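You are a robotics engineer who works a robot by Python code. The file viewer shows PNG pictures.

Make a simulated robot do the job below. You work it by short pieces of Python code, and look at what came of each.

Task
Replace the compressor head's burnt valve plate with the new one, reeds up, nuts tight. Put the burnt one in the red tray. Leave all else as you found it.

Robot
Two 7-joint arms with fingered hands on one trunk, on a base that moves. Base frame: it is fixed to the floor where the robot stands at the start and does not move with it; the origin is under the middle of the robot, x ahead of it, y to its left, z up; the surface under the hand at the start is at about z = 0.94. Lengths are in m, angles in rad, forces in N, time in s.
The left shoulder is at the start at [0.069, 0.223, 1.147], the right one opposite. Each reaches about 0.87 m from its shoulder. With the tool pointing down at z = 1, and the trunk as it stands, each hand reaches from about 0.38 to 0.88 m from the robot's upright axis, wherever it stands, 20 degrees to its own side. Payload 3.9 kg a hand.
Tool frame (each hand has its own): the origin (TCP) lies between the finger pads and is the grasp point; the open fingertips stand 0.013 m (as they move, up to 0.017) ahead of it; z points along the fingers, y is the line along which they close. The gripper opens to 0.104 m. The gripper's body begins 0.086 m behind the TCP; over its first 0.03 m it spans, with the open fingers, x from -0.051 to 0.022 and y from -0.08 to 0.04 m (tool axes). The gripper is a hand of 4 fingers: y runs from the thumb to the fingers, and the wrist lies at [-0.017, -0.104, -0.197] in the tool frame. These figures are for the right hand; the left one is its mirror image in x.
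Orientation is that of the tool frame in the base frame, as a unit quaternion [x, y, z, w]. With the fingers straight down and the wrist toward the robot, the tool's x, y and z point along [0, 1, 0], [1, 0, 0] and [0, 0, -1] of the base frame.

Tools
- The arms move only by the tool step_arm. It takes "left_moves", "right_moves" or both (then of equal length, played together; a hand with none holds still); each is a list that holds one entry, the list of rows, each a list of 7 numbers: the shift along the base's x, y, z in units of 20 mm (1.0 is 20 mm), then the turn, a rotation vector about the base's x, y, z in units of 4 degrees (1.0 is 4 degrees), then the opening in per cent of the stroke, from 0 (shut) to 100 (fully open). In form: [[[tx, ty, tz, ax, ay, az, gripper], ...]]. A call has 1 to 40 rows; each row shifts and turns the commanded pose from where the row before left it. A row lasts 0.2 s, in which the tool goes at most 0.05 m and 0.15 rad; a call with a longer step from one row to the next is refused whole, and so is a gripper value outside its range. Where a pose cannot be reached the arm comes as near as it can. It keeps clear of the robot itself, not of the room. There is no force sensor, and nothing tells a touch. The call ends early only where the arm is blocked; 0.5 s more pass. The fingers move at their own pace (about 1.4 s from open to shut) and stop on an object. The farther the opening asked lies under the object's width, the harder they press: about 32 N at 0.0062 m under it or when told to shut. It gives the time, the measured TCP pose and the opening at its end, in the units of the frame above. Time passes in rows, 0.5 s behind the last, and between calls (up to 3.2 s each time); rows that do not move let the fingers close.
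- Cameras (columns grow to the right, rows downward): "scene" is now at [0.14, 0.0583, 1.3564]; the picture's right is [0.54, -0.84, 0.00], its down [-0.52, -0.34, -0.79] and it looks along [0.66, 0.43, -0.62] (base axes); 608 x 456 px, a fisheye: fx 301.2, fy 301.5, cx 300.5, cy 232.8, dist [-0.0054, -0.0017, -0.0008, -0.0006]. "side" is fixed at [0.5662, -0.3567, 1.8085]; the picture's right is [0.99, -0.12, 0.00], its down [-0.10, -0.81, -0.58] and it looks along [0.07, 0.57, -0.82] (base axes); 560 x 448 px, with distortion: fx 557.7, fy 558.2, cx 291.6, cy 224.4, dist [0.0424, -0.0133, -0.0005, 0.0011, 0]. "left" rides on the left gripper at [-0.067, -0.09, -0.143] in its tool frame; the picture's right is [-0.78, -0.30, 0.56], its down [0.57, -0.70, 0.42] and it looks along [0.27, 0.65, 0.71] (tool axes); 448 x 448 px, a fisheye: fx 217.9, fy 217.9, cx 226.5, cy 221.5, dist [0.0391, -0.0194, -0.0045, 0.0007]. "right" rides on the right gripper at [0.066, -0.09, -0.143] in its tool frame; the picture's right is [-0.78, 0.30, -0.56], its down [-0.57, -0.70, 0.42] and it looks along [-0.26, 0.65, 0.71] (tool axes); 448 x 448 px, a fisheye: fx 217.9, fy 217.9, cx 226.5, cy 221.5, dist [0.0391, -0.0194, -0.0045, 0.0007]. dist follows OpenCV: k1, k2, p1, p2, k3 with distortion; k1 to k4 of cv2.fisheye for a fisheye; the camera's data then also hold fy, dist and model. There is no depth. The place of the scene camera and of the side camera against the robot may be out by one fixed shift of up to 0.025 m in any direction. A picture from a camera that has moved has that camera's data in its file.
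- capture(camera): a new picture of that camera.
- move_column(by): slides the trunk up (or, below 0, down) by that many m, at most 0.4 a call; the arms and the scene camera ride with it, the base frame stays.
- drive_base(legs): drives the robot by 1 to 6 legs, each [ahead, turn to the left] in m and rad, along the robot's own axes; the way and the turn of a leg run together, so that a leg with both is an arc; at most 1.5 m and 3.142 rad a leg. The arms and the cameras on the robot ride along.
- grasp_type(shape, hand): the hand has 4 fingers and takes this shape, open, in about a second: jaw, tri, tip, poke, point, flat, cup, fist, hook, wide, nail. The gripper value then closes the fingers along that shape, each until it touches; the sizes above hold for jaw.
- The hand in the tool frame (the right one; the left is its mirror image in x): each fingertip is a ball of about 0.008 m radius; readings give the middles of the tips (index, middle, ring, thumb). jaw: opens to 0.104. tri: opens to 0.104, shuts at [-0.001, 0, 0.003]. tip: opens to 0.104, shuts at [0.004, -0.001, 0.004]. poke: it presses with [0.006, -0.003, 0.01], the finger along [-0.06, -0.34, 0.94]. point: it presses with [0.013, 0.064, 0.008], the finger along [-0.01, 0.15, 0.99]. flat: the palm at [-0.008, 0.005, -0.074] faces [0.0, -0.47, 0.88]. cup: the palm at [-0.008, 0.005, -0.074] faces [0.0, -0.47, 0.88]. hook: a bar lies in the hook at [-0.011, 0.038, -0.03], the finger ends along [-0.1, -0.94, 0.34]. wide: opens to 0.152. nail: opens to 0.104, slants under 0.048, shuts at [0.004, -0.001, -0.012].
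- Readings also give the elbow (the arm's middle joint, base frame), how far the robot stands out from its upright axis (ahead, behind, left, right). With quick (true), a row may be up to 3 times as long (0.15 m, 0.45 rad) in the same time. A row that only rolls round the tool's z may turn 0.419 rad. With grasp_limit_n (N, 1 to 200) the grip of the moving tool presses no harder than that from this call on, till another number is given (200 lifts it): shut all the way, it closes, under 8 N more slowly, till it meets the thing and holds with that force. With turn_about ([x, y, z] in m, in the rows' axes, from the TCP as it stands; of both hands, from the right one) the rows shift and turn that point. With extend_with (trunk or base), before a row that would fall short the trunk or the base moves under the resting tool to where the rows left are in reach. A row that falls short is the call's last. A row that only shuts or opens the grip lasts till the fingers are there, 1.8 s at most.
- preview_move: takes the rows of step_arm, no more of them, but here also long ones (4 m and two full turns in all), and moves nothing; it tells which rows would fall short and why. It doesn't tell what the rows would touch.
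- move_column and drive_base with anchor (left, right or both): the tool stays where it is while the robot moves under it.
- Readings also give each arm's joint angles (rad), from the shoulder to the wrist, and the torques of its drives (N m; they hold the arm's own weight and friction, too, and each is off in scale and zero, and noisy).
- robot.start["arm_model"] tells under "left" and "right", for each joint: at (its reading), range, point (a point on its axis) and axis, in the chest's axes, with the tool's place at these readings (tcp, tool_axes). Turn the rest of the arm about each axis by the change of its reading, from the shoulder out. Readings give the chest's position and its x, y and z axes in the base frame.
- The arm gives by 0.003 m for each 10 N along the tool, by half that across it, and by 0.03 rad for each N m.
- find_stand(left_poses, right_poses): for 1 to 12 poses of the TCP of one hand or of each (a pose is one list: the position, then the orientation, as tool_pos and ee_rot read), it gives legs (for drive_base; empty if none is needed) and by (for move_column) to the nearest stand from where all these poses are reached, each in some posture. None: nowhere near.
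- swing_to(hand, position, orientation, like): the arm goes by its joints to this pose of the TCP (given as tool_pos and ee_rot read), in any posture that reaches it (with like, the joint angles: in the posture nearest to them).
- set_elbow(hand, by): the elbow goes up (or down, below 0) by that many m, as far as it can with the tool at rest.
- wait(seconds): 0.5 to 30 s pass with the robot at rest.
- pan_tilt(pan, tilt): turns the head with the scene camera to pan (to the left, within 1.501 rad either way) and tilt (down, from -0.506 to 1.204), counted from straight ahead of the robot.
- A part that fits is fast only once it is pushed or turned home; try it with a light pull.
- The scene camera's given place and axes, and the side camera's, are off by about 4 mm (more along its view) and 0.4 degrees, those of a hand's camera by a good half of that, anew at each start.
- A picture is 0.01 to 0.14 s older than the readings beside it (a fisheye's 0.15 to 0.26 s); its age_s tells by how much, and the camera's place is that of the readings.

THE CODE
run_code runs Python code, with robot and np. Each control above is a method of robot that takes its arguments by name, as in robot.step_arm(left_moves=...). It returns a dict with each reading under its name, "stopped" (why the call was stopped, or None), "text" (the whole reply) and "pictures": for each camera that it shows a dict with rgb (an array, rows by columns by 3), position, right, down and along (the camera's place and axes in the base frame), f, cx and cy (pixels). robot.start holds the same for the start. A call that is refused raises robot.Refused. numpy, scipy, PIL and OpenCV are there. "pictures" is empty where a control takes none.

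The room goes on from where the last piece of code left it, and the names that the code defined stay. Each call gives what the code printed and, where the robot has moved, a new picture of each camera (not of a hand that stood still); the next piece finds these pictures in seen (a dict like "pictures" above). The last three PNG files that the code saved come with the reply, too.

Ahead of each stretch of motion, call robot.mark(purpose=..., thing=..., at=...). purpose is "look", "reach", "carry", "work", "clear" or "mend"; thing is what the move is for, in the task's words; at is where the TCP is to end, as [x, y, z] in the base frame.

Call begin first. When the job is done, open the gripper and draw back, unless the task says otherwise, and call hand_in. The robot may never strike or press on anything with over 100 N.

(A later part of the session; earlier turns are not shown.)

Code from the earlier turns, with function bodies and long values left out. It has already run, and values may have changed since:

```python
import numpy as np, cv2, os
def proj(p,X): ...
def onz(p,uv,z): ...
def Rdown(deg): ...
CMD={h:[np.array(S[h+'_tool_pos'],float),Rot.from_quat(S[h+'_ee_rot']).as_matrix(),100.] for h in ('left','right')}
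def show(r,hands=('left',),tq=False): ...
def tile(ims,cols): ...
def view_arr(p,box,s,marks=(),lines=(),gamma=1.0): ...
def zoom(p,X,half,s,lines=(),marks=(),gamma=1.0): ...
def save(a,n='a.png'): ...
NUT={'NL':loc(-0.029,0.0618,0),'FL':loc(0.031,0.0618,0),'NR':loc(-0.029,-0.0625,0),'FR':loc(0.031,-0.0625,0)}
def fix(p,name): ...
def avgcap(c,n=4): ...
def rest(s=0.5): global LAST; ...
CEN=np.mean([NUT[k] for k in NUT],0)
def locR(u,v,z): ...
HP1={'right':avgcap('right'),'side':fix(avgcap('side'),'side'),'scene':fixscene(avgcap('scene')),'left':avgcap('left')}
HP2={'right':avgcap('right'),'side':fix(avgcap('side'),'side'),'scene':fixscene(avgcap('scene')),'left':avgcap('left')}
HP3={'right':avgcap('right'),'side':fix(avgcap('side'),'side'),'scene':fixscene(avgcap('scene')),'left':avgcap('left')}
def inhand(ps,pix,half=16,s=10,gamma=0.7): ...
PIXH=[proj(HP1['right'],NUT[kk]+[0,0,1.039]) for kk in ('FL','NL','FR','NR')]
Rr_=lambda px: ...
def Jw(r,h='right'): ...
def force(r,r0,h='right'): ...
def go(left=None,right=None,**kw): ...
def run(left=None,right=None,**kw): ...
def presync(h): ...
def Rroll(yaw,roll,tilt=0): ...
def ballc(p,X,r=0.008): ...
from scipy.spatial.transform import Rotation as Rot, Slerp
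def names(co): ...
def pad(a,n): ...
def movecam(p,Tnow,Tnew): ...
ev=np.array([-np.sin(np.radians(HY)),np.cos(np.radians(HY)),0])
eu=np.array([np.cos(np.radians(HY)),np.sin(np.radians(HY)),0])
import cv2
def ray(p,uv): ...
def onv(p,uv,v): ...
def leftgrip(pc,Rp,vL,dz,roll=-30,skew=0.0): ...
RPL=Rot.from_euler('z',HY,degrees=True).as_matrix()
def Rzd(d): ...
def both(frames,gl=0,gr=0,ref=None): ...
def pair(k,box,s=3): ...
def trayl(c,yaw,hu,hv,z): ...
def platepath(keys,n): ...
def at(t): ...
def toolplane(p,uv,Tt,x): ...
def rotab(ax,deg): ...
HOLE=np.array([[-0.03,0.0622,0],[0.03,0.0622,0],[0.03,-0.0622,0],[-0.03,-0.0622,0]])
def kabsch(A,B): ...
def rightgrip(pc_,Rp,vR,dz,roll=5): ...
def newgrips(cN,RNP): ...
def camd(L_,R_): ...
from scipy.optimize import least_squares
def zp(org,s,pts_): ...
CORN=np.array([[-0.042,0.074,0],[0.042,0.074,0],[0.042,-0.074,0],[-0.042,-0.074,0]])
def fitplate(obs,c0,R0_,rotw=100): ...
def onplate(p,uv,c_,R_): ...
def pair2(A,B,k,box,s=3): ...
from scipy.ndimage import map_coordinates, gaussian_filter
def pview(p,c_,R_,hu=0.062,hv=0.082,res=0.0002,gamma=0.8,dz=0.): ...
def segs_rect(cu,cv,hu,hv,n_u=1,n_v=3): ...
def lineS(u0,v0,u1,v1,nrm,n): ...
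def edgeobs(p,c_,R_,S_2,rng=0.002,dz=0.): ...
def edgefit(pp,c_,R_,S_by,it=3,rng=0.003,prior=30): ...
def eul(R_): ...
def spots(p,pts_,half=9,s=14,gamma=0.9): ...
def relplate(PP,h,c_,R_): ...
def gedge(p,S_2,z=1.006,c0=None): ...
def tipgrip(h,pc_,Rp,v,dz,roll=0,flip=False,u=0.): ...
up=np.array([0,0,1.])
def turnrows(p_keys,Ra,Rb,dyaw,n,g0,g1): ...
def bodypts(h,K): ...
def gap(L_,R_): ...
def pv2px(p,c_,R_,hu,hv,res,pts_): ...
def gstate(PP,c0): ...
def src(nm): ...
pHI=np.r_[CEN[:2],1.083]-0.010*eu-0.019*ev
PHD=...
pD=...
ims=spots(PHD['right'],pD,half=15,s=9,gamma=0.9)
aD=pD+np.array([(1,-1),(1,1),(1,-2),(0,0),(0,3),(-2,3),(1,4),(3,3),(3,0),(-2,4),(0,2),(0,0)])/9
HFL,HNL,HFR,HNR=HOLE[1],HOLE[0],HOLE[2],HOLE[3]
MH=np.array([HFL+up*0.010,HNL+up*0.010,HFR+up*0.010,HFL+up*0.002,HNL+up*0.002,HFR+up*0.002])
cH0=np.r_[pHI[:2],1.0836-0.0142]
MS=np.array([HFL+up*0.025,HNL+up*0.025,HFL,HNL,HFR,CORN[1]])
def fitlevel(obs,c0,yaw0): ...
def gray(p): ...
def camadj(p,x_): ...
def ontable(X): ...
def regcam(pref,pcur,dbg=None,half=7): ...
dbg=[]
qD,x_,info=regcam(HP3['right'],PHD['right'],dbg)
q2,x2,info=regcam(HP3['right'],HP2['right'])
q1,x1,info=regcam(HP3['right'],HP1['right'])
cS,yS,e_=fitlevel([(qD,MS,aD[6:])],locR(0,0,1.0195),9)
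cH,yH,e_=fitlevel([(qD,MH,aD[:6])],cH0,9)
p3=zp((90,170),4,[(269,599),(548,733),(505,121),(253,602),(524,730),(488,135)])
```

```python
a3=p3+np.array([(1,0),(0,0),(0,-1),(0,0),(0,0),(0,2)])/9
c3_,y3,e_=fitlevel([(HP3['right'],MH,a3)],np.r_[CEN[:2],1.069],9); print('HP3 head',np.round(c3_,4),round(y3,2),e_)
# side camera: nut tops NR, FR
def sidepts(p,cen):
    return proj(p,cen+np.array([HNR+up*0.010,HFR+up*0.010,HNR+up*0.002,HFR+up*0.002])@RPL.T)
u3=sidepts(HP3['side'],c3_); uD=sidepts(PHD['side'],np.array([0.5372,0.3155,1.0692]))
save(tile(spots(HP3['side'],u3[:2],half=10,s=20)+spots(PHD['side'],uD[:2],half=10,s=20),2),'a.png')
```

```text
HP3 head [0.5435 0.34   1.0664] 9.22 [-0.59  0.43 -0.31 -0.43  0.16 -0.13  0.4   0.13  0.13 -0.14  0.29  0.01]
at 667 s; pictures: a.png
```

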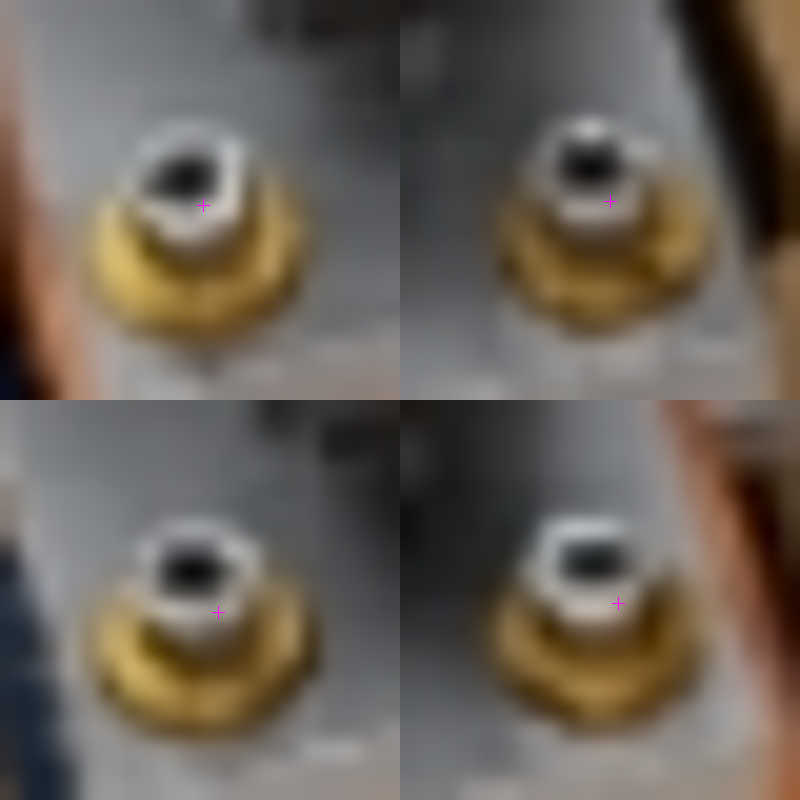

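```python
pn=avgcap('right',6)
print(pn['age_s'],PHD['right']['age_s'],np.array(pn['position'])-PHD['right']['position'],np.array(pn['right'])-PHD['right']['right'])
qn,xn,info=regcam(PHD['right'],pn); print(np.round(xn[:3]*1000,2),np.round(np.degrees(xn[3:]),2),info)
save(np.hstack([view_arr(p,(90,280,250,400),4,gamma=0.8) for p in (PHD['right'],pn)]),'a.png')
print(src('avgcap')); print(src('cap'))
```

```text
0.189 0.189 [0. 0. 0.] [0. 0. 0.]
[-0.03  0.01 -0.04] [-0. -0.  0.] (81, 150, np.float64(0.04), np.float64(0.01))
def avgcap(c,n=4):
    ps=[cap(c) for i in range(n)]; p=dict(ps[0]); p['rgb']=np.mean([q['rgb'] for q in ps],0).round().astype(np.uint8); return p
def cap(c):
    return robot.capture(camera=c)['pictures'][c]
at 667 s; pictures: a.png
```

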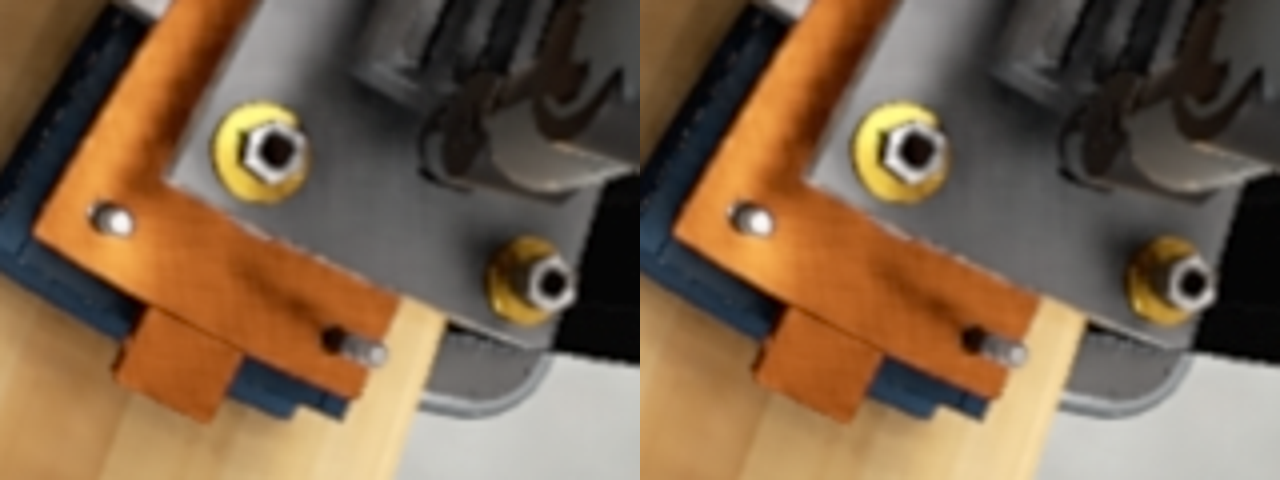

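```python
r=rest(0.5); HD=r; show(r,('right',))
PHE={'right':avgcap('right',8),'side':fix(avgcap('side',6),'side')}
qE,xE,info=regcam(HP3['right'],PHE['right']); print(np.round(xE[:3]*1000,2),np.round(np.degrees(xE[3:]),2),info)
save(np.hstack([view_arr(p,(90,280,250,400),4,gamma=0.8) for p in (PHD['right'],PHE['right'])]),'a.png')
```

```text
right pos [0.5362 0.3182 1.0837] err mm [-0.6 -1.   0.7] yaw -80.5 rot err [-0.11 -0.12  0.52] w 0.0749 t 667.5 stop None
[-0.15 -0.19  1.79] [-0.    0.01 -0.06] (57, 142, np.float64(0.82), np.float64(0.2))
at 668 s; pictures: scene, side, a.png
```

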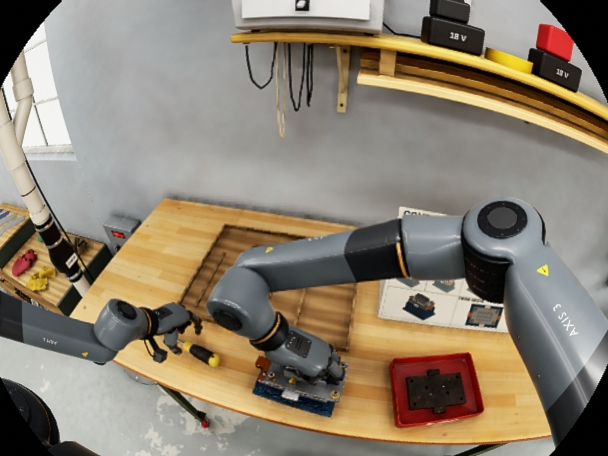

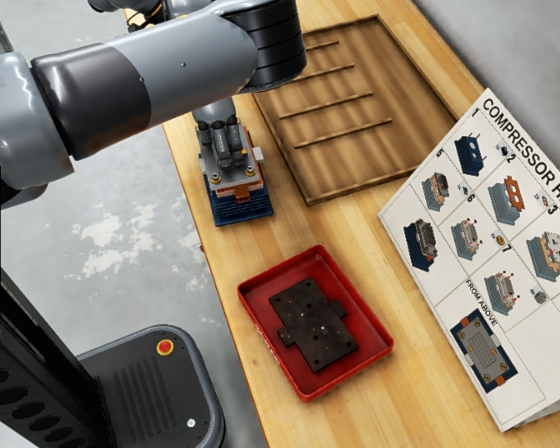

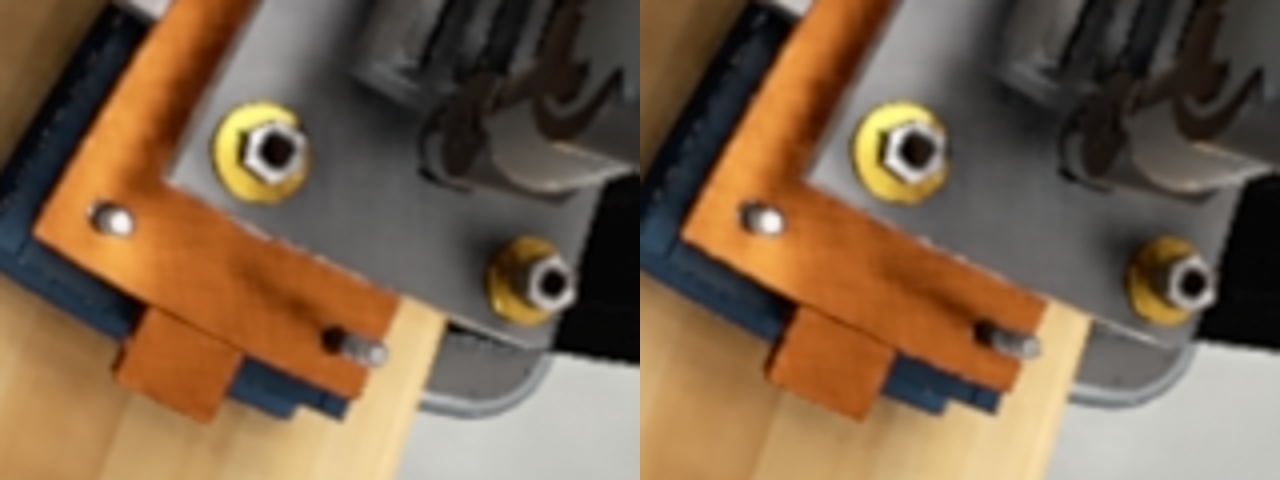

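```python
def track(pa,pb,pts_,half=8,guess=None):
    A=np.clip(pa['rgb'].astype(np.float32).mean(2),0,255).astype(np.uint8); B=np.clip(pb['rgb'].astype(np.float32).mean(2),0,255).astype(np.uint8)
    F=np.array(pts_,np.float32)[:,None]; G0=F.copy() if guess is None else np.array(guess,np.float32)[:,None]
    G,st_,er=cv2.calcOpticalFlowPyrLK(A,B,F,G0,winSize=(2*half+1,)*2,maxLevel=1,flags=cv2.OPTFLOW_USE_INITIAL_FLOW)
    return G[:,0].astype(float)
aE=np.vstack([track(PHD['right'],PHE['right'],aD[:6],half=8),track(PHD['right'],PHE['right'],aD[6:],half=5)])
print(np.round(aE-aD,2).tolist())
cS,yS,e_=fitlevel([(PHE['right'],MS[[0,1,2,3,5]],aE[[6,7,8,9,11]])],locR(0,0,1.0195),9); print('studs',np.round(cS,4),round(yS,2),e_)
cH,yH,e_=fitlevel([(PHE['right'],MH,aE[:6])],cH0,9); print('head',np.round(cH,4),round(yH,2),e_)
print('centre offset',np.round((cH-cS)@RPL*1000,1),round(yH-yS,2))
for i,nm in enumerate(['FL','NL']):
    N_=onz(PHE['right'],aE[i],cH[2]+0.010); S_=onz(PHE['right'],aE[6+i],cS[2]+0.025); print(nm,np.round((N_-S_)@RPL*1000,1),np.round(S_,4))
print('vs reference head',np.round((cH-c3_)@RPL*1000,1),round(yH-y3,2))
save(tile(spots(PHE['right'],aE,half=15,s=9,gamma=0.9),4),'a.png')
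```

```text
[[-0.02, -0.03], [-0.01, -0.0], [0.01, -0.08], [-0.02, -0.01], [0.01, 0.0], [0.01, -0.06], [2.49, -0.06], [3.25, -1.68], [2.29, -0.12], [3.07, -1.63], [0.83, -2.09], [2.02, 0.36]]
studs [0.5441 0.34   1.0204] 8.84 [-0.18  0.06  0.13  0.01 -0.11  0.33 -0.03 -0.06  0.22 -0.35]
head [0.5369 0.317  1.0693] 9.12 [-0.4  -0.42  0.11  0.2  -0.57  0.24  0.01 -0.21  0.71  0.17  0.15  0.23]
centre offset [-10.7 -21.6  48.9] 0.27
FL [-11.3 -21.2  33.9] [0.5641 0.4059 1.0454]
NL [-11.  -21.9  33.9] [0.505  0.3969 1.0454]
vs reference head [-10.1 -21.7   2.9] -0.11
at 668 s; pictures: a.png
```

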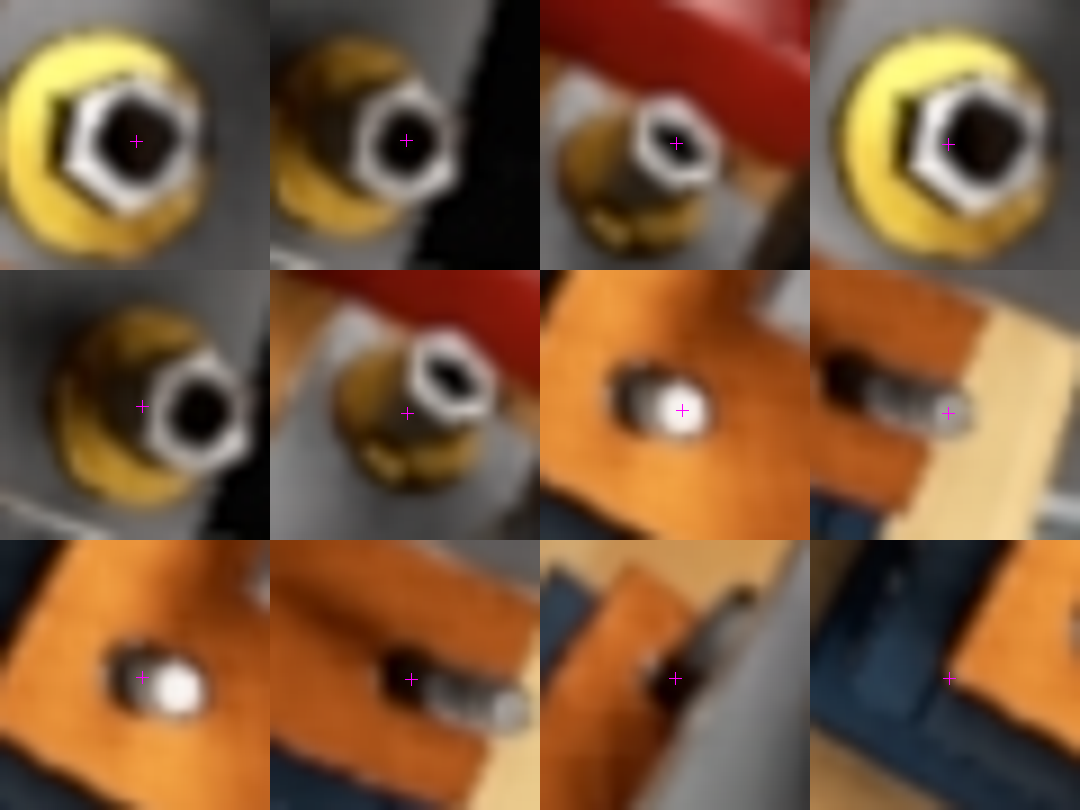

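```python
pE=CMD['right'][0].copy(); dH=0.0106*eu+0.0214*ev; RHI=Rdown(-81.15)
Rp=[(pE+dH*s+up*dz,RHI,0) for s,dz in [(0.12,0),(0.4,-0.0005),(0.7,-0.002),(0.92,-0.005),(1,-0.008),(1,-0.009),(1,-0.009),(1,-0.009)]]
r=go(right=Rp); show(r,('right',)); HF=r
print(np.round((np.array(r['right_tool_pos'])-HD['right_tool_pos'])@RPL*1000,1))
PHF={'right':avgcap('right',8),'side':fix(avgcap('side',8),'side'),'left':avgcap('left',6)}
save(np.hstack([view_arr(p,(90,170,280,400),3,gamma=0.8) for p in (HP3['right'],PHF['right'])]),'a.png')
save(np.hstack([zoom(p,locR(0,-0.06,1.04),30,10,gamma=0.8) for p in (HP3['side'],PHF['side'])]),'b.png')
save(np.vstack([np.hstack([pview(p,locR(0.01,0.07,1.0198),RPL,hu=0.06,hv=0.04,res=0.0002) for p in (PHE['right'],PHF['right'],HP3['right'])])]),'c.png')
```

```text
right pos [0.5428 0.3427 1.0747] err mm [-1.2  0.7  0.7] yaw -81.1 rot err [-0.12  0.11  0.1 ] w 0.0749 t 669.2 stop None
[10.4 23.2 -9. ]
at 669 s; pictures: scene, right, side, a.png, b.png, c.png
```

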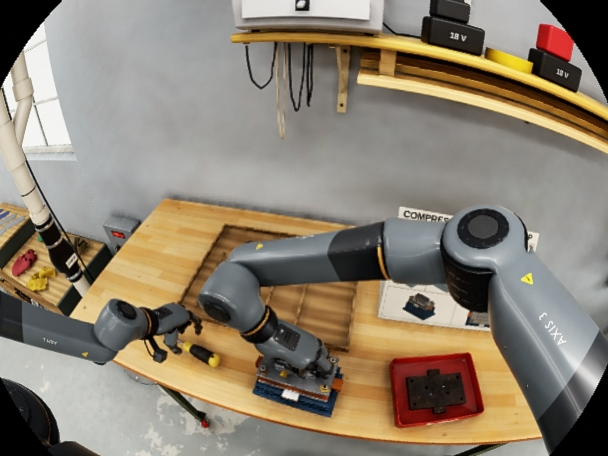

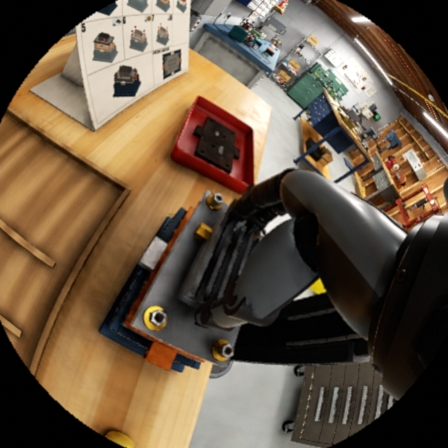

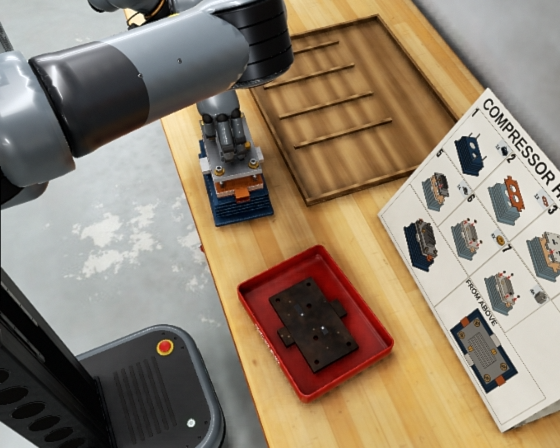

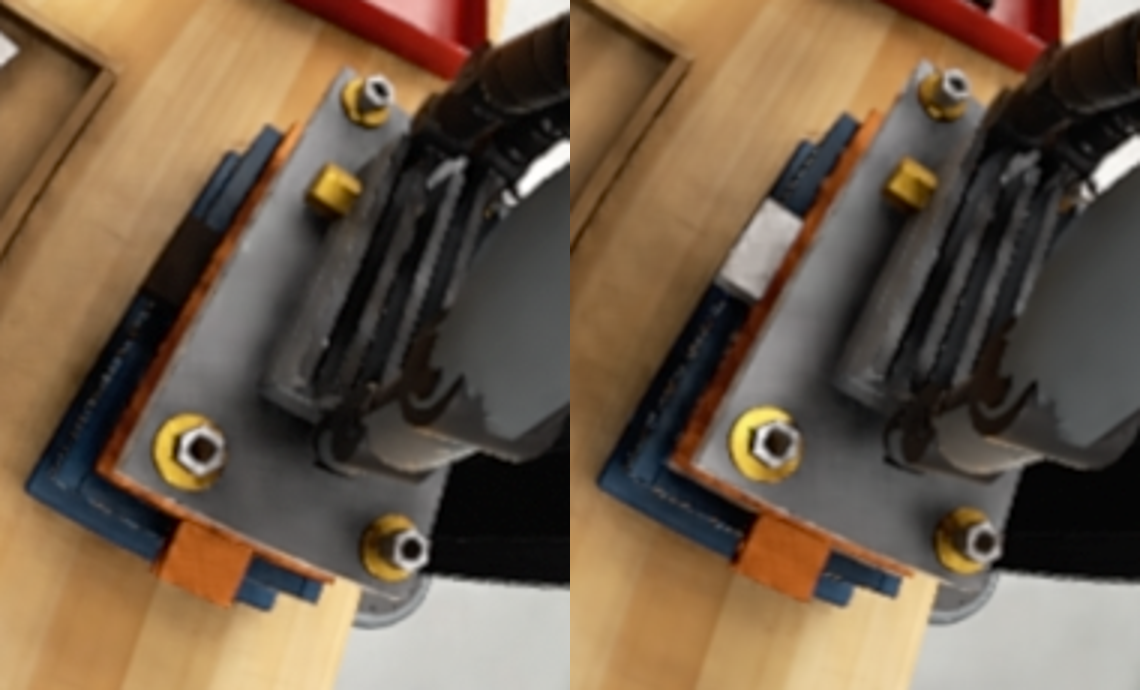

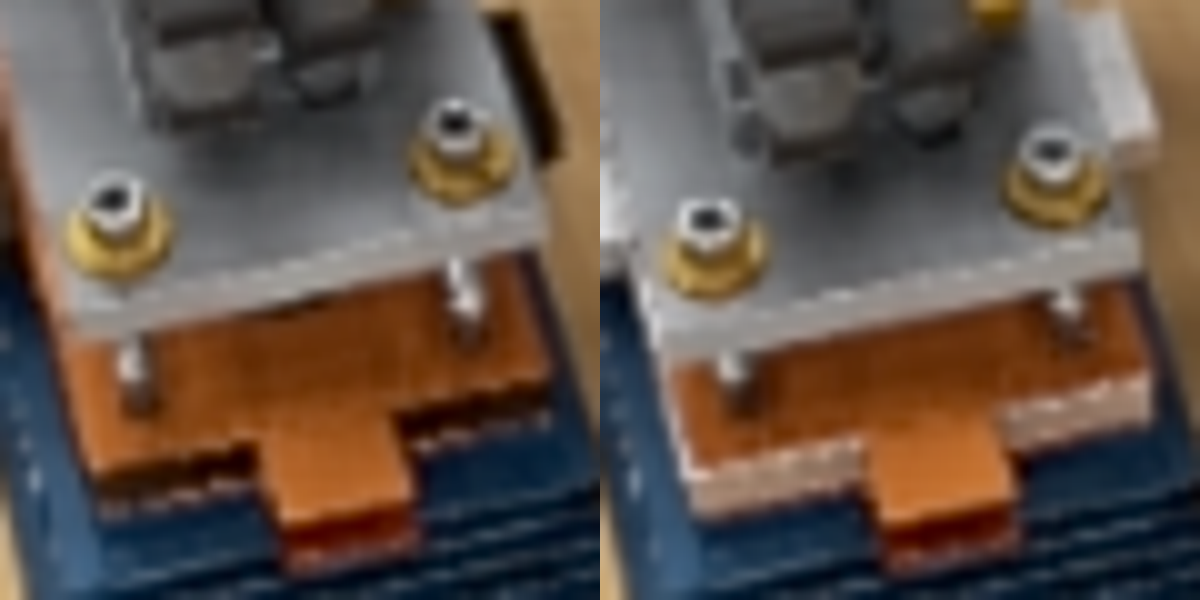

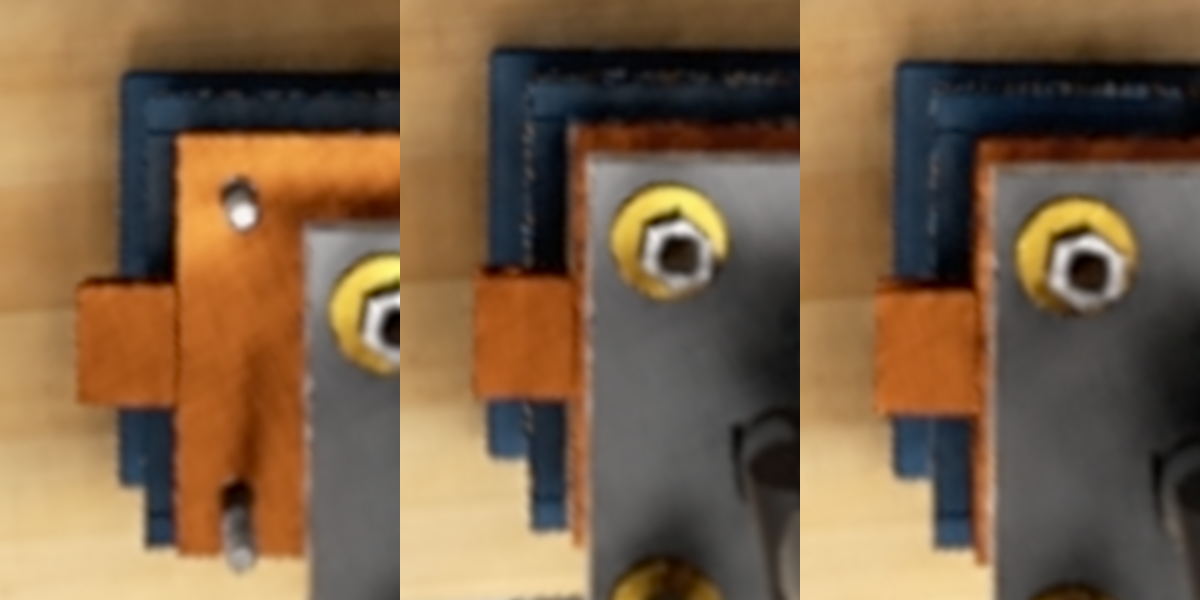

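```python
GSEG=lineS(-0.010,0.094,0.008,0.094,(0,1),4)+lineS(-0.0122,0.078,-0.0122,0.091,(-1,0),3)+lineS(0.042,0.02,0.042,0.07,(1,0),6)+lineS(0.042,-0.06,0.042,-0.02,(1,0),4)+lineS(0.018,0.074,0.039,0.074,(0,1),3)+lineS(-0.040,0.074,-0.028,0.074,(0,1),2)
def gasketpts(p,c0,rng=0.003):
    O_=edgeobs(p,c0,RPL,GSEG,rng=rng); Q=np.array([(onz(p,o_[0],c0[2])-c0)@RPL for o_ in O_])[:,:2]
    M=np.array([o_[1] for o_ in O_]); N=np.array([o_[2] for o_ in O_]); return ((Q-M)*N).sum(1)*1000,M,N
c0g=np.r_[cS[:2],1.0202]
dE,M_,N_=gasketpts(PHE['right'],c0g); dF,_,_=gasketpts(PHF['right'],c0g)
print(np.round(dE,1)); print(np.round(dF,1))
def shiftfit(d,M,N):
    A=np.c_[N,(-M[:,1]*N[:,0]+M[:,0]*N[:,1])*1000*np.pi/180]
    s_=least_squares(lambda y:A@y-d,np.zeros(3),loss='cauchy',f_scale=0.2); return s_.x,np.round(s_.fun,1)
sh,e_=shiftfit(dF-dE,M_,N_); print('apparent shift',np.round(sh,2),e_)
aF=track(PHE['right'],PHF['right'],aE[:6]); print(np.round(aF-aE[:6],2).tolist())
cHF,yHF,e_=fitlevel([(PHF['right'],MH,aF)],cH0+dH-up*0.009,9)
print(np.round(cHF,4),'offset',np.round((cHF-cS)@RPL*1000-np.r_[sh[:2],0],2),round(yHF-yS-sh[2],2))
# side camera against the lift-off picture
u3=sidepts(HP3['side'],c3_)[:2]+np.array([(-15,-26),(-20,-36)])/20
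uF=track(HP3['side'],PHF['side'],u3,half=6,guess=u3+[0,2.3]); print(uF-u3)
for i in range(2):
    A_=onz(HP3['side'],u3[i],c3_[2]+0.010); 
    for dz in (-0.005,-0.006,-0.007): print(i,dz,np.round((onz(PHF['side'],uF[i],c3_[2]+0.010+dz)-A_)@RPL*1000,2))
```

```text
[ 0.3  0.4  0.5  0.5 -0.7 -0.6 -0.7  0.5  0.4  0.5  0.5  0.5  0.6  0.1 -0.   0.1  0.4  0.1  0.   0.   0.3  0.6]
[ 1.4  1.2  1.2  1.1 -2.1 -2.2 -2.2 -2.5 -2.5 -2.5 -2.5 -2.5 -2.5  1.5  1.7 -2.5 -2.6 -1.3  2.  -1.3 -2.3  2.3]
apparent shift [-1.47  0.75 -1.97] [-0.1 -0.  -0.  -0.1  0.1  0.1 -0.2  2.3  2.6  2.9  3.2  3.5  3.8 -4.8 -4.8 -0.   0.6  1.5 -2.2  0.8  4.6  0.1]
[[-0.07, 0.01], [-0.0, -0.01], [-1.9, -6.83], [-0.08, -0.02], [0.02, -0.02], [-1.47, -5.66]]
[0.5488 0.3429 1.0659] offset [ 6.53  1.38 45.48] 3.06
Traceback (most recent call last):
  File "code243", line 17, in <module>
    uF=track(HP3['side'],PHF['side'],u3,half=6,guess=u3+[0,2.3]); print(uF-u3)
  File "code241", line 4, in track
    G,st_,er=cv2.calcOpticalFlowPyrLK(A,B,F,G0,winSize=(2*half+1,)*2,maxLevel=1,flags=cv2.OPTFLOW_USE_INITIAL_FLOW)
             ~~~~~~~~~~~~~~~~~~~~~~~~^^^^^^^^^^^^^^^^^^^^^^^^^^^^^^^^^^^^^^^^^^^^^^^^^^^^^^^^^^^^^^^^^^^^^^^^^^^^^^
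cv2.error: OpenCV(4.12.0) :-1: error: (-5:Bad argument) in function 'calcOpticalFlowPyrLK'
> Overload resolution failed:
>  - Layout of the output array nextPts is incompatible with cv::Mat
>  - Expected Ptr<cv::UMat> for argument 'nextPts'
at 669 s; pictures: none, as the robot has not moved
```

```python
def track(pa,pb,pts_,half=8,guess=None):
    A=np.clip(pa['rgb'].astype(np.float32).mean(2),0,255).astype(np.uint8); B=np.clip(pb['rgb'].astype(np.float32).mean(2),0,255).astype(np.uint8)
    F=np.ascontiguousarray(np.array(pts_,np.float32).reshape(-1,1,2)); G0=F.copy() if guess is None else np.ascontiguousarray(np.array(guess,np.float32).reshape(-1,1,2))
    G,st_,er=cv2.calcOpticalFlowPyrLK(A,B,F,G0,winSize=(2*half+1,)*2,maxLevel=0,flags=cv2.OPTFLOW_USE_INITIAL_FLOW)
    return G[:,0].astype(float)
cHF,yHF,e_=fitlevel([(PHF['right'],MH,aE[:6])],cH0+dH-up*0.009,9)
print(np.round(cHF,4),round(yHF,2),'offset',np.round((cHF-cS)@RPL*1000-np.r_[1.5,0.8,0],2),round(yHF-yS,2))
qF,xF,info=regcam(PHE['right'],PHF['right']); print(np.round(xF[:3]*1000,2),np.round(np.degrees(xF[3:]),2),info)
u3=sidepts(HP3['side'],c3_)[:2]+np.array([(-15,-26),(-20,-36)])/20
uF=track(HP3['side'],PHF['side'],u3+[0,1.5],half=6,guess=u3+[0,3.8])-[0,1.5]; print(uF-u3)
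for i in range(2):
    A_=onz(HP3['side'],u3[i],c3_[2]+0.010); 
    for dz in (-0.005,-0.006,-0.007): print(i,dz,np.round((onz(PHF['side'],uF[i],c3_[2]+0.010+dz)-A_)@RPL*1000,2))
```

```text
[0.5451 0.3415 1.0602] 8.61 offset [-0.28  0.55 39.81] -0.23
[-1.66 -1.06 -0.02] [ 0.   -0.03  0.04] (77, 146, np.float64(0.6), np.float64(0.25))
[[-0.5954  2.0829]
 [ 4.201   0.9601]]
0 -0.005 [-1.55  0.09 -5.  ]
0 -0.006 [-1.47  0.97 -6.  ]
0 -0.007 [-1.4   1.85 -7.  ]
1 -0.005 [ 7.27  0.31 -5.  ]
1 -0.006 [ 7.44  1.19 -6.  ]
1 -0.007 [ 7.61  2.07 -7.  ]
at 669 s; pictures: none, as the robot has not moved
```

```python
def sideview(p,k,zs=(1.018,1.082),half=0.014,res=0.0001):
    n=NUT[k]; d=n-np.array(p['position']); e=np.cross(d,up); e/=np.linalg.norm(e)
    zz=np.arange(zs[1],zs[0],-res*1.5); ss=np.arange(-half,half,res); S_,Z=np.meshgrid(ss,zz)
    px=proj(p,n+S_.reshape(-1,1)*e+np.c_[0*Z.ravel(),0*Z.ravel(),Z.ravel()])
    im=np.stack([map_coordinates(p['rgb'][...,i].astype(float),[px[:,1],px[:,0]],order=3) for i in range(3)],-1).reshape(S_.shape+(3,))
    return np.clip(im,0,255),ss,zz,e
def sideoff(p,k,zf):
    im,ss,zz,e=sideview(p,k,zs=(1.018,zf+0.022))
    Y=np.clip((im[...,0]+im[...,1])/2-im[...,2]-25,0,None); m=(zz>zf-0.010)&(zz<zf+0.008)
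    prof=Y[m].sum(0); w_=np.clip(prof,0,0.6*prof.max()); sw=(w_*ss).sum()/w_.sum()
    B=im[...,2]-0.5*im[...,0]; m2=(zz>1.024)&(zz<min(1.036,zf-0.026)); out=np.nan
    if m2.sum()>5:
        pr_=B[m2].mean(0); pr_=np.clip(pr_-np.median(pr_)-0.25*(pr_.max()-np.median(pr_)),0,None)*(np.abs(ss)<0.007); out=(pr_*ss).sum()/pr_.sum()
    return round(sw*1000,2),round(out*1000,2)
ims=[]
for nm,p,zf in (('HP1',HP1['side'],1.0315),('HP2',HP2['side'],1.042),('HP3',HP3['side'],1.0664),('now',PHF['side'],1.0602)):
    print(nm,[sideoff(p,k,zf) for k in ('NR','FR')])
    for k in ('NR','FR'):
        im=sideview(p,k,zs=(1.012,1.088))[0].astype(np.uint8).copy(); im[::6,140]=(255,0,255); ims.append(im)
print(sideview(PHF['side'],'NR')[3]@RPL)
save(tile([ims[i] for i in (0,2,4,6,1,3,5,7)],4),'a.png')
```

```text
HP1 [(np.float64(-1.97), nan), (np.float64(-1.02), nan)]
HP2 [(np.float64(-1.59), nan), (np.float64(-0.64), nan)]
HP3 [(np.float64(-3.01), np.float64(-2.16)), (np.float64(-0.28), np.float64(-2.02))]
now [(np.float64(-3.01), np.float64(-2.19)), (np.float64(-0.28), np.float64(-1.96))]
[ 0.9961 -0.0882  0.    ]
at 669 s; pictures: a.png
```

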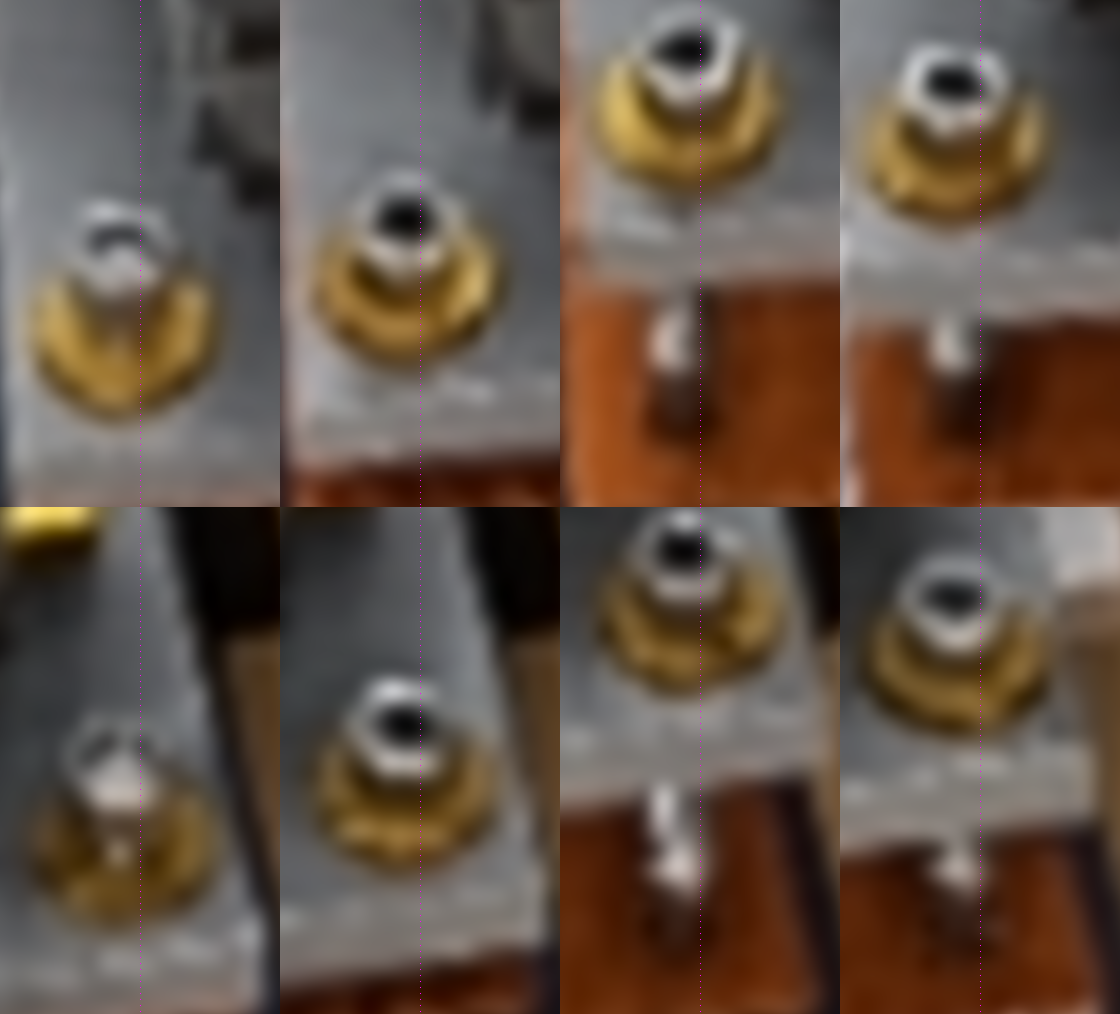

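```python
pF=CMD['right'][0].copy(); dF_=0.0005*eu-0.0007*ev; RHI=Rdown(-80.95)
Rp=[(pF+dF_+up*dz,RHI,0) for dz in (-0.0005,-0.0015,-0.003,-0.0045,-0.006,-0.0075,-0.009,-0.009,-0.009)]
r=go(right=Rp); show(r,('right',)); HG=r
print(np.round((np.array(r['right_tool_pos'])-HD['right_tool_pos'])@RPL*1000,1),np.round(force(r,HF)[0],1))
PHG={'right':avgcap('right',8),'side':fix(avgcap('side',8),'side')}
save(inhand([HP2['right'],PHF['right'],PHG['right']],PIXH),'a.png')
ims=[]
for p in (HP1['side'],PHF['side'],PHG['side']):
    for k in ('NR','FR'):
        im=sideview(p,k,zs=(1.012,1.088))[0].astype(np.uint8).copy(); im[::6,120]=(255,0,255); ims.append(im)
save(tile([ims[i] for i in (0,2,4,1,3,5)],3),'b.png')
save(np.hstack([pview(p,locR(0.01,0.07,1.0198),RPL,hu=0.06,hv=0.04,res=0.0002) for p in (PHE['right'],PHG['right'])]),'c.png')
```

```text
right pos [0.5447 0.3412 1.0657] err mm [ 0.1 -0.2  0.7] yaw -80.7 rot err [-0.12  0.11  0.24] w 0.0749 t 671.1 stop None
[ 12.   21.4 -18. ] [ 0.2 -0.4 -1.4 -0.  -0.  -0. ]
at 671 s; pictures: scene, right, side, a.png, b.png, c.png
```

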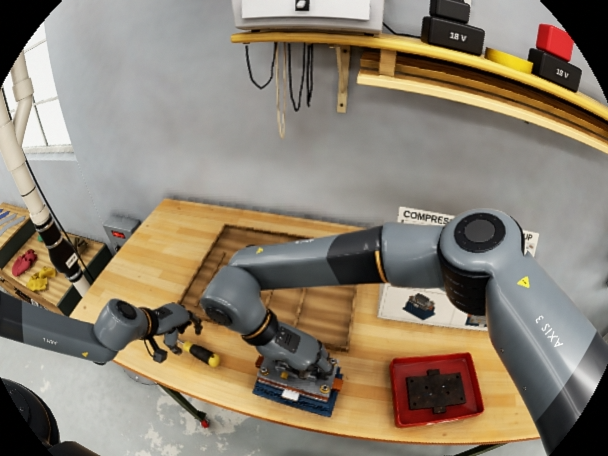

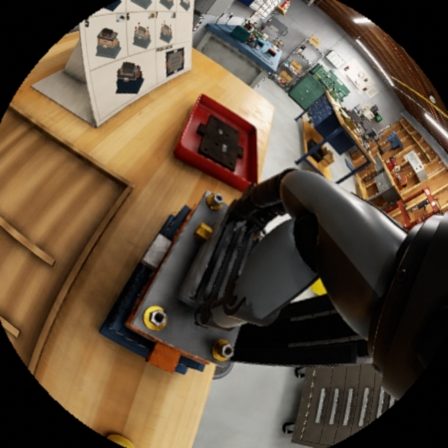

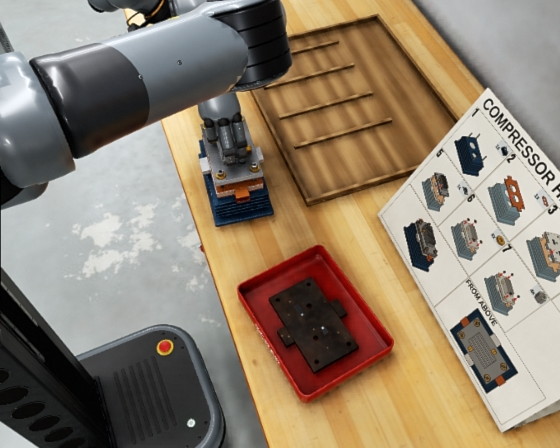

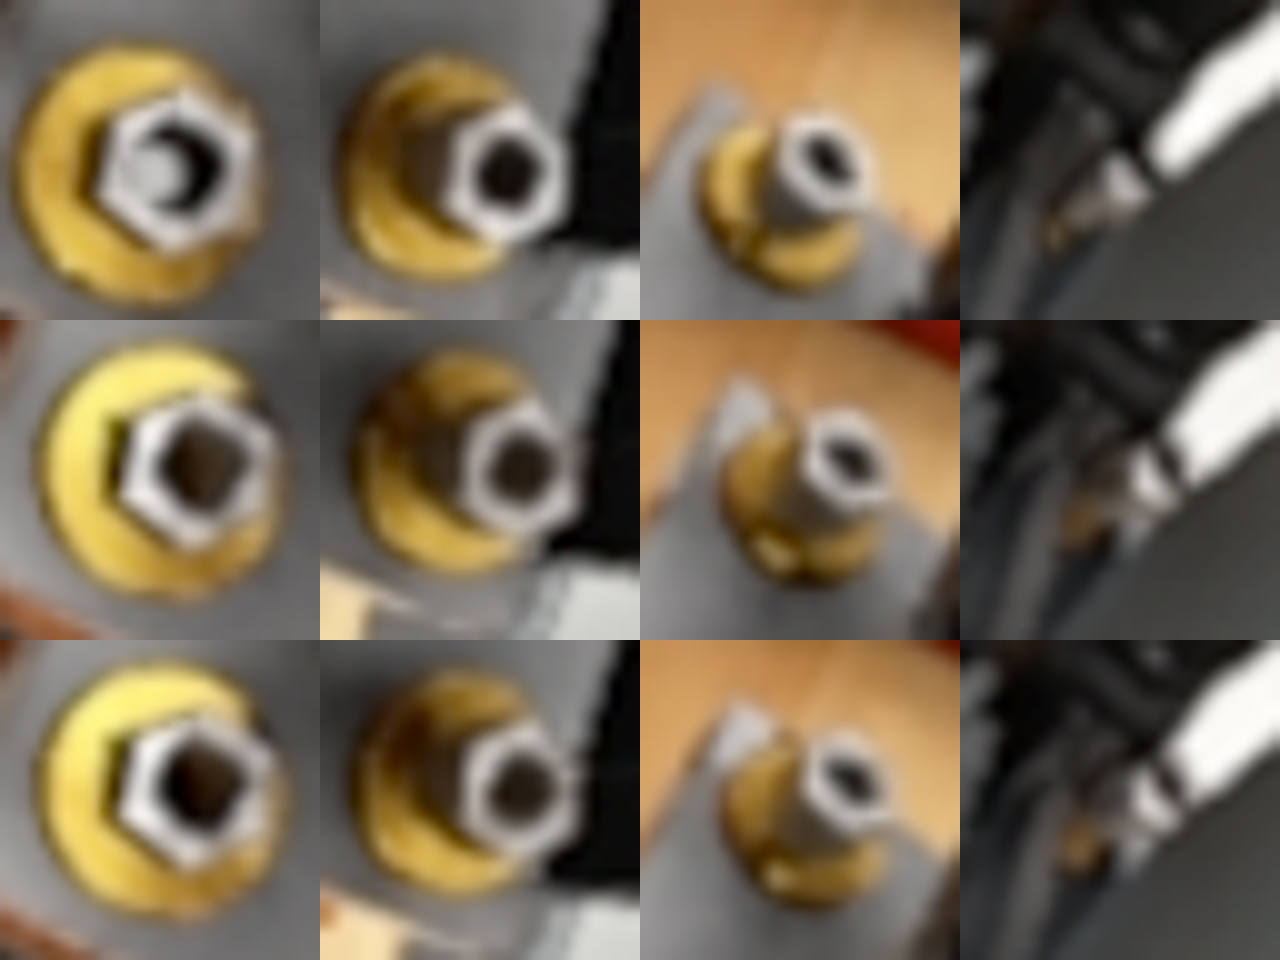

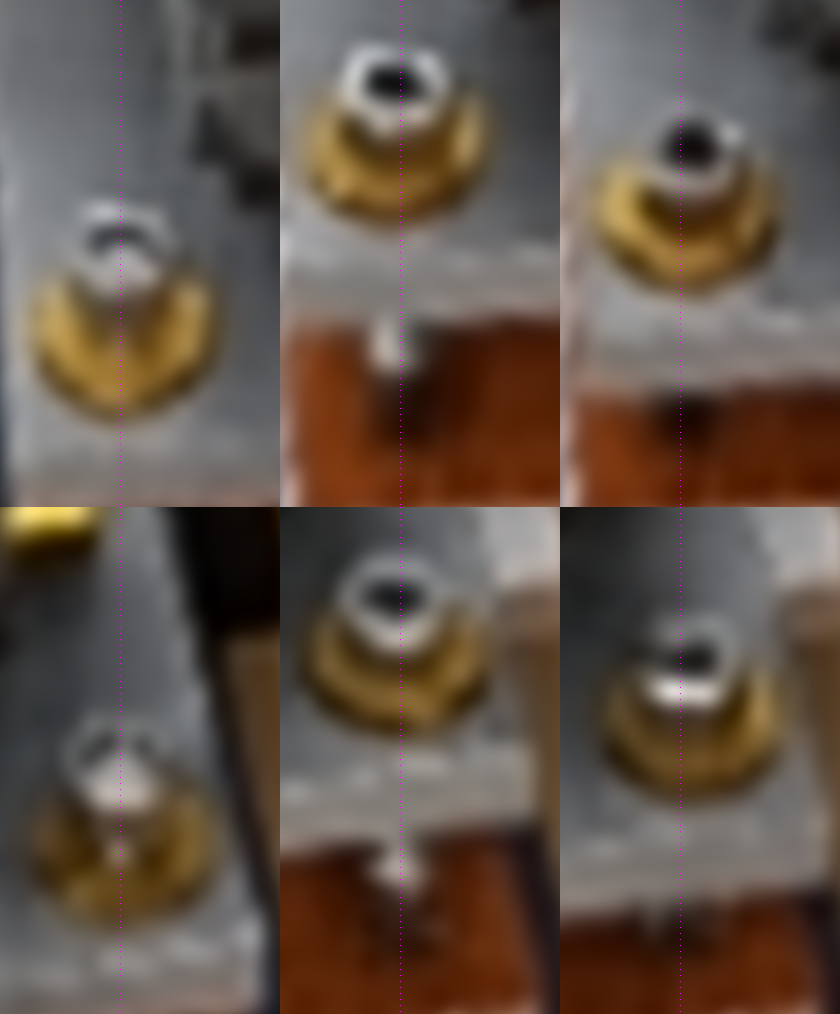

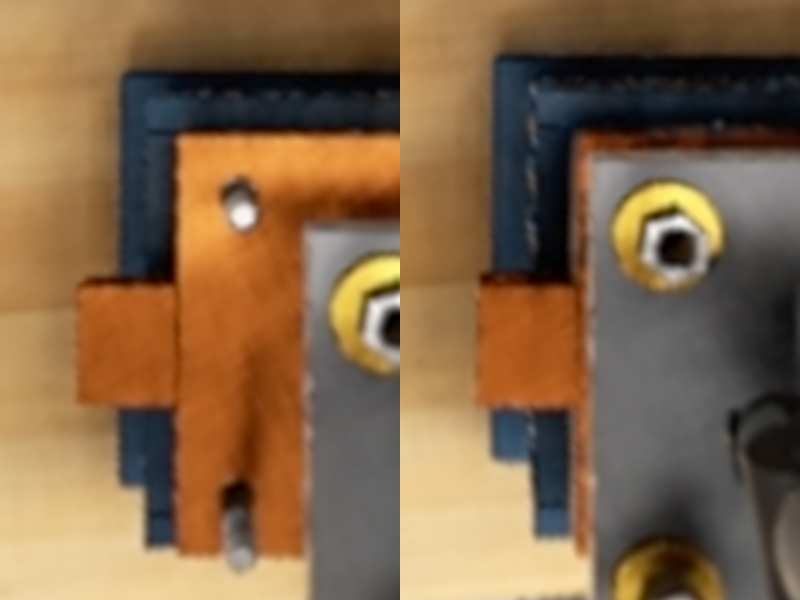

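```python
def headoff(p,c0):
    d_,_,_=gasketpts(p,c0g); dd=d_-dE
    shv=np.median(dd[:4]); shu=-np.median(dd[4:7])
    aa=aE[:6].copy(); t=track(PHE['right'],p,aE[[0,1,3,4]]); sft=np.round(t-aE[[0,1,3,4]],2)
    c_,y_,e_=fitlevel([(p,MH,aa)],c0,9)
    o_=(c_-cS)@RPL*1000-np.r_[shu,shv,0]; dyw=y_-yS
    print('shift',round(shu,2),round(shv,2),'centre',np.round(o_,2),'yaw',round(dyw,2),'left end u',round(o_[0]-62*np.radians(dyw),2),'right end u',round(o_[0]+62*np.radians(dyw),2),'in-hand',sft.tolist())
    return o_,dyw
headoff(PHF['right'],cH0+dH-up*0.009); headoff(PHG['right'],cH0+dH-up*0.018)
qG,xG,info=regcam(PHE['right'],PHG['right']); print(np.round(xG[:3]*1000,2),np.round(np.degrees(xG[3:]),2),info)
```

```text
shift 1.42 0.8 centre [-0.2   0.55 39.81] yaw -0.23 left end u 0.06 right end u -0.45 in-hand [[-0.07, 0.01], [-0.0, -0.01], [-0.08, -0.02], [0.02, -0.02]]
shift -0.26 0.09 centre [ 0.92 -0.14 30.92] yaw 0.2 left end u 0.7 right end u 1.14 in-hand [[-0.11, -0.03], [-0.09, 0.12], [-0.14, -0.06], [-0.08, 0.08]]
[ 0.06  0.11 -0.45] [-0.09  0.02  0.03] (77, 147, np.float64(0.7), np.float64(0.29))
at 671 s; pictures: none, as the robot has not moved
```

```python
pG_c=CMD['right'][0].copy(); dG_=-0.0008*eu+0.0001*ev; RHI=Rdown(-81.08)
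Rp=[(pG_c+dG_*s+up*dz,RHI,0) for s,dz in ((0.3,-0.0012),(0.6,-0.0024),(0.85,-0.0036),(1,-0.0045),(1,-0.0045),(1,-0.0045))]
r=go(right=Rp); show(r,('right',)); HH=r
PHH={'right':avgcap('right',8),'side':fix(avgcap('side',8),'side')}
headoff(PHH['right'],cH0+dH-up*0.0225)
save(inhand([HP2['right'],PHG['right'],PHH['right']],PIXH),'a.png')
def sidestrip(pl_):
    ims=[]
    for k in ('NR','FR'):
        for p in pl_:
            im=sideview(p,k,zs=(1.012,1.075))[0].astype(np.uint8).copy(); im[::6,120]=(255,0,255); ims.append(im)
    return tile(ims,len(pl_))
save(sidestrip((HP1['side'],HP2['side'],PHG['side'],PHH['side'])),'b.png')
```

```text
right pos [0.5437 0.3403 1.0607] err mm [-0.1 -1.   0.2] yaw -80.7 rot err [-0.12  0.11  0.37] w 0.0748 t 672.4 stop None
shift 0.71 0.44 centre [-0.08 -0.44 26.02] yaw 0.35 left end u -0.46 right end u 0.29 in-hand [[-0.53, -0.22], [-0.67, 0.22], [-0.62, -0.23], [-0.75, 0.2]]
at 672 s; pictures: scene, right, side, a.png, b.png
```

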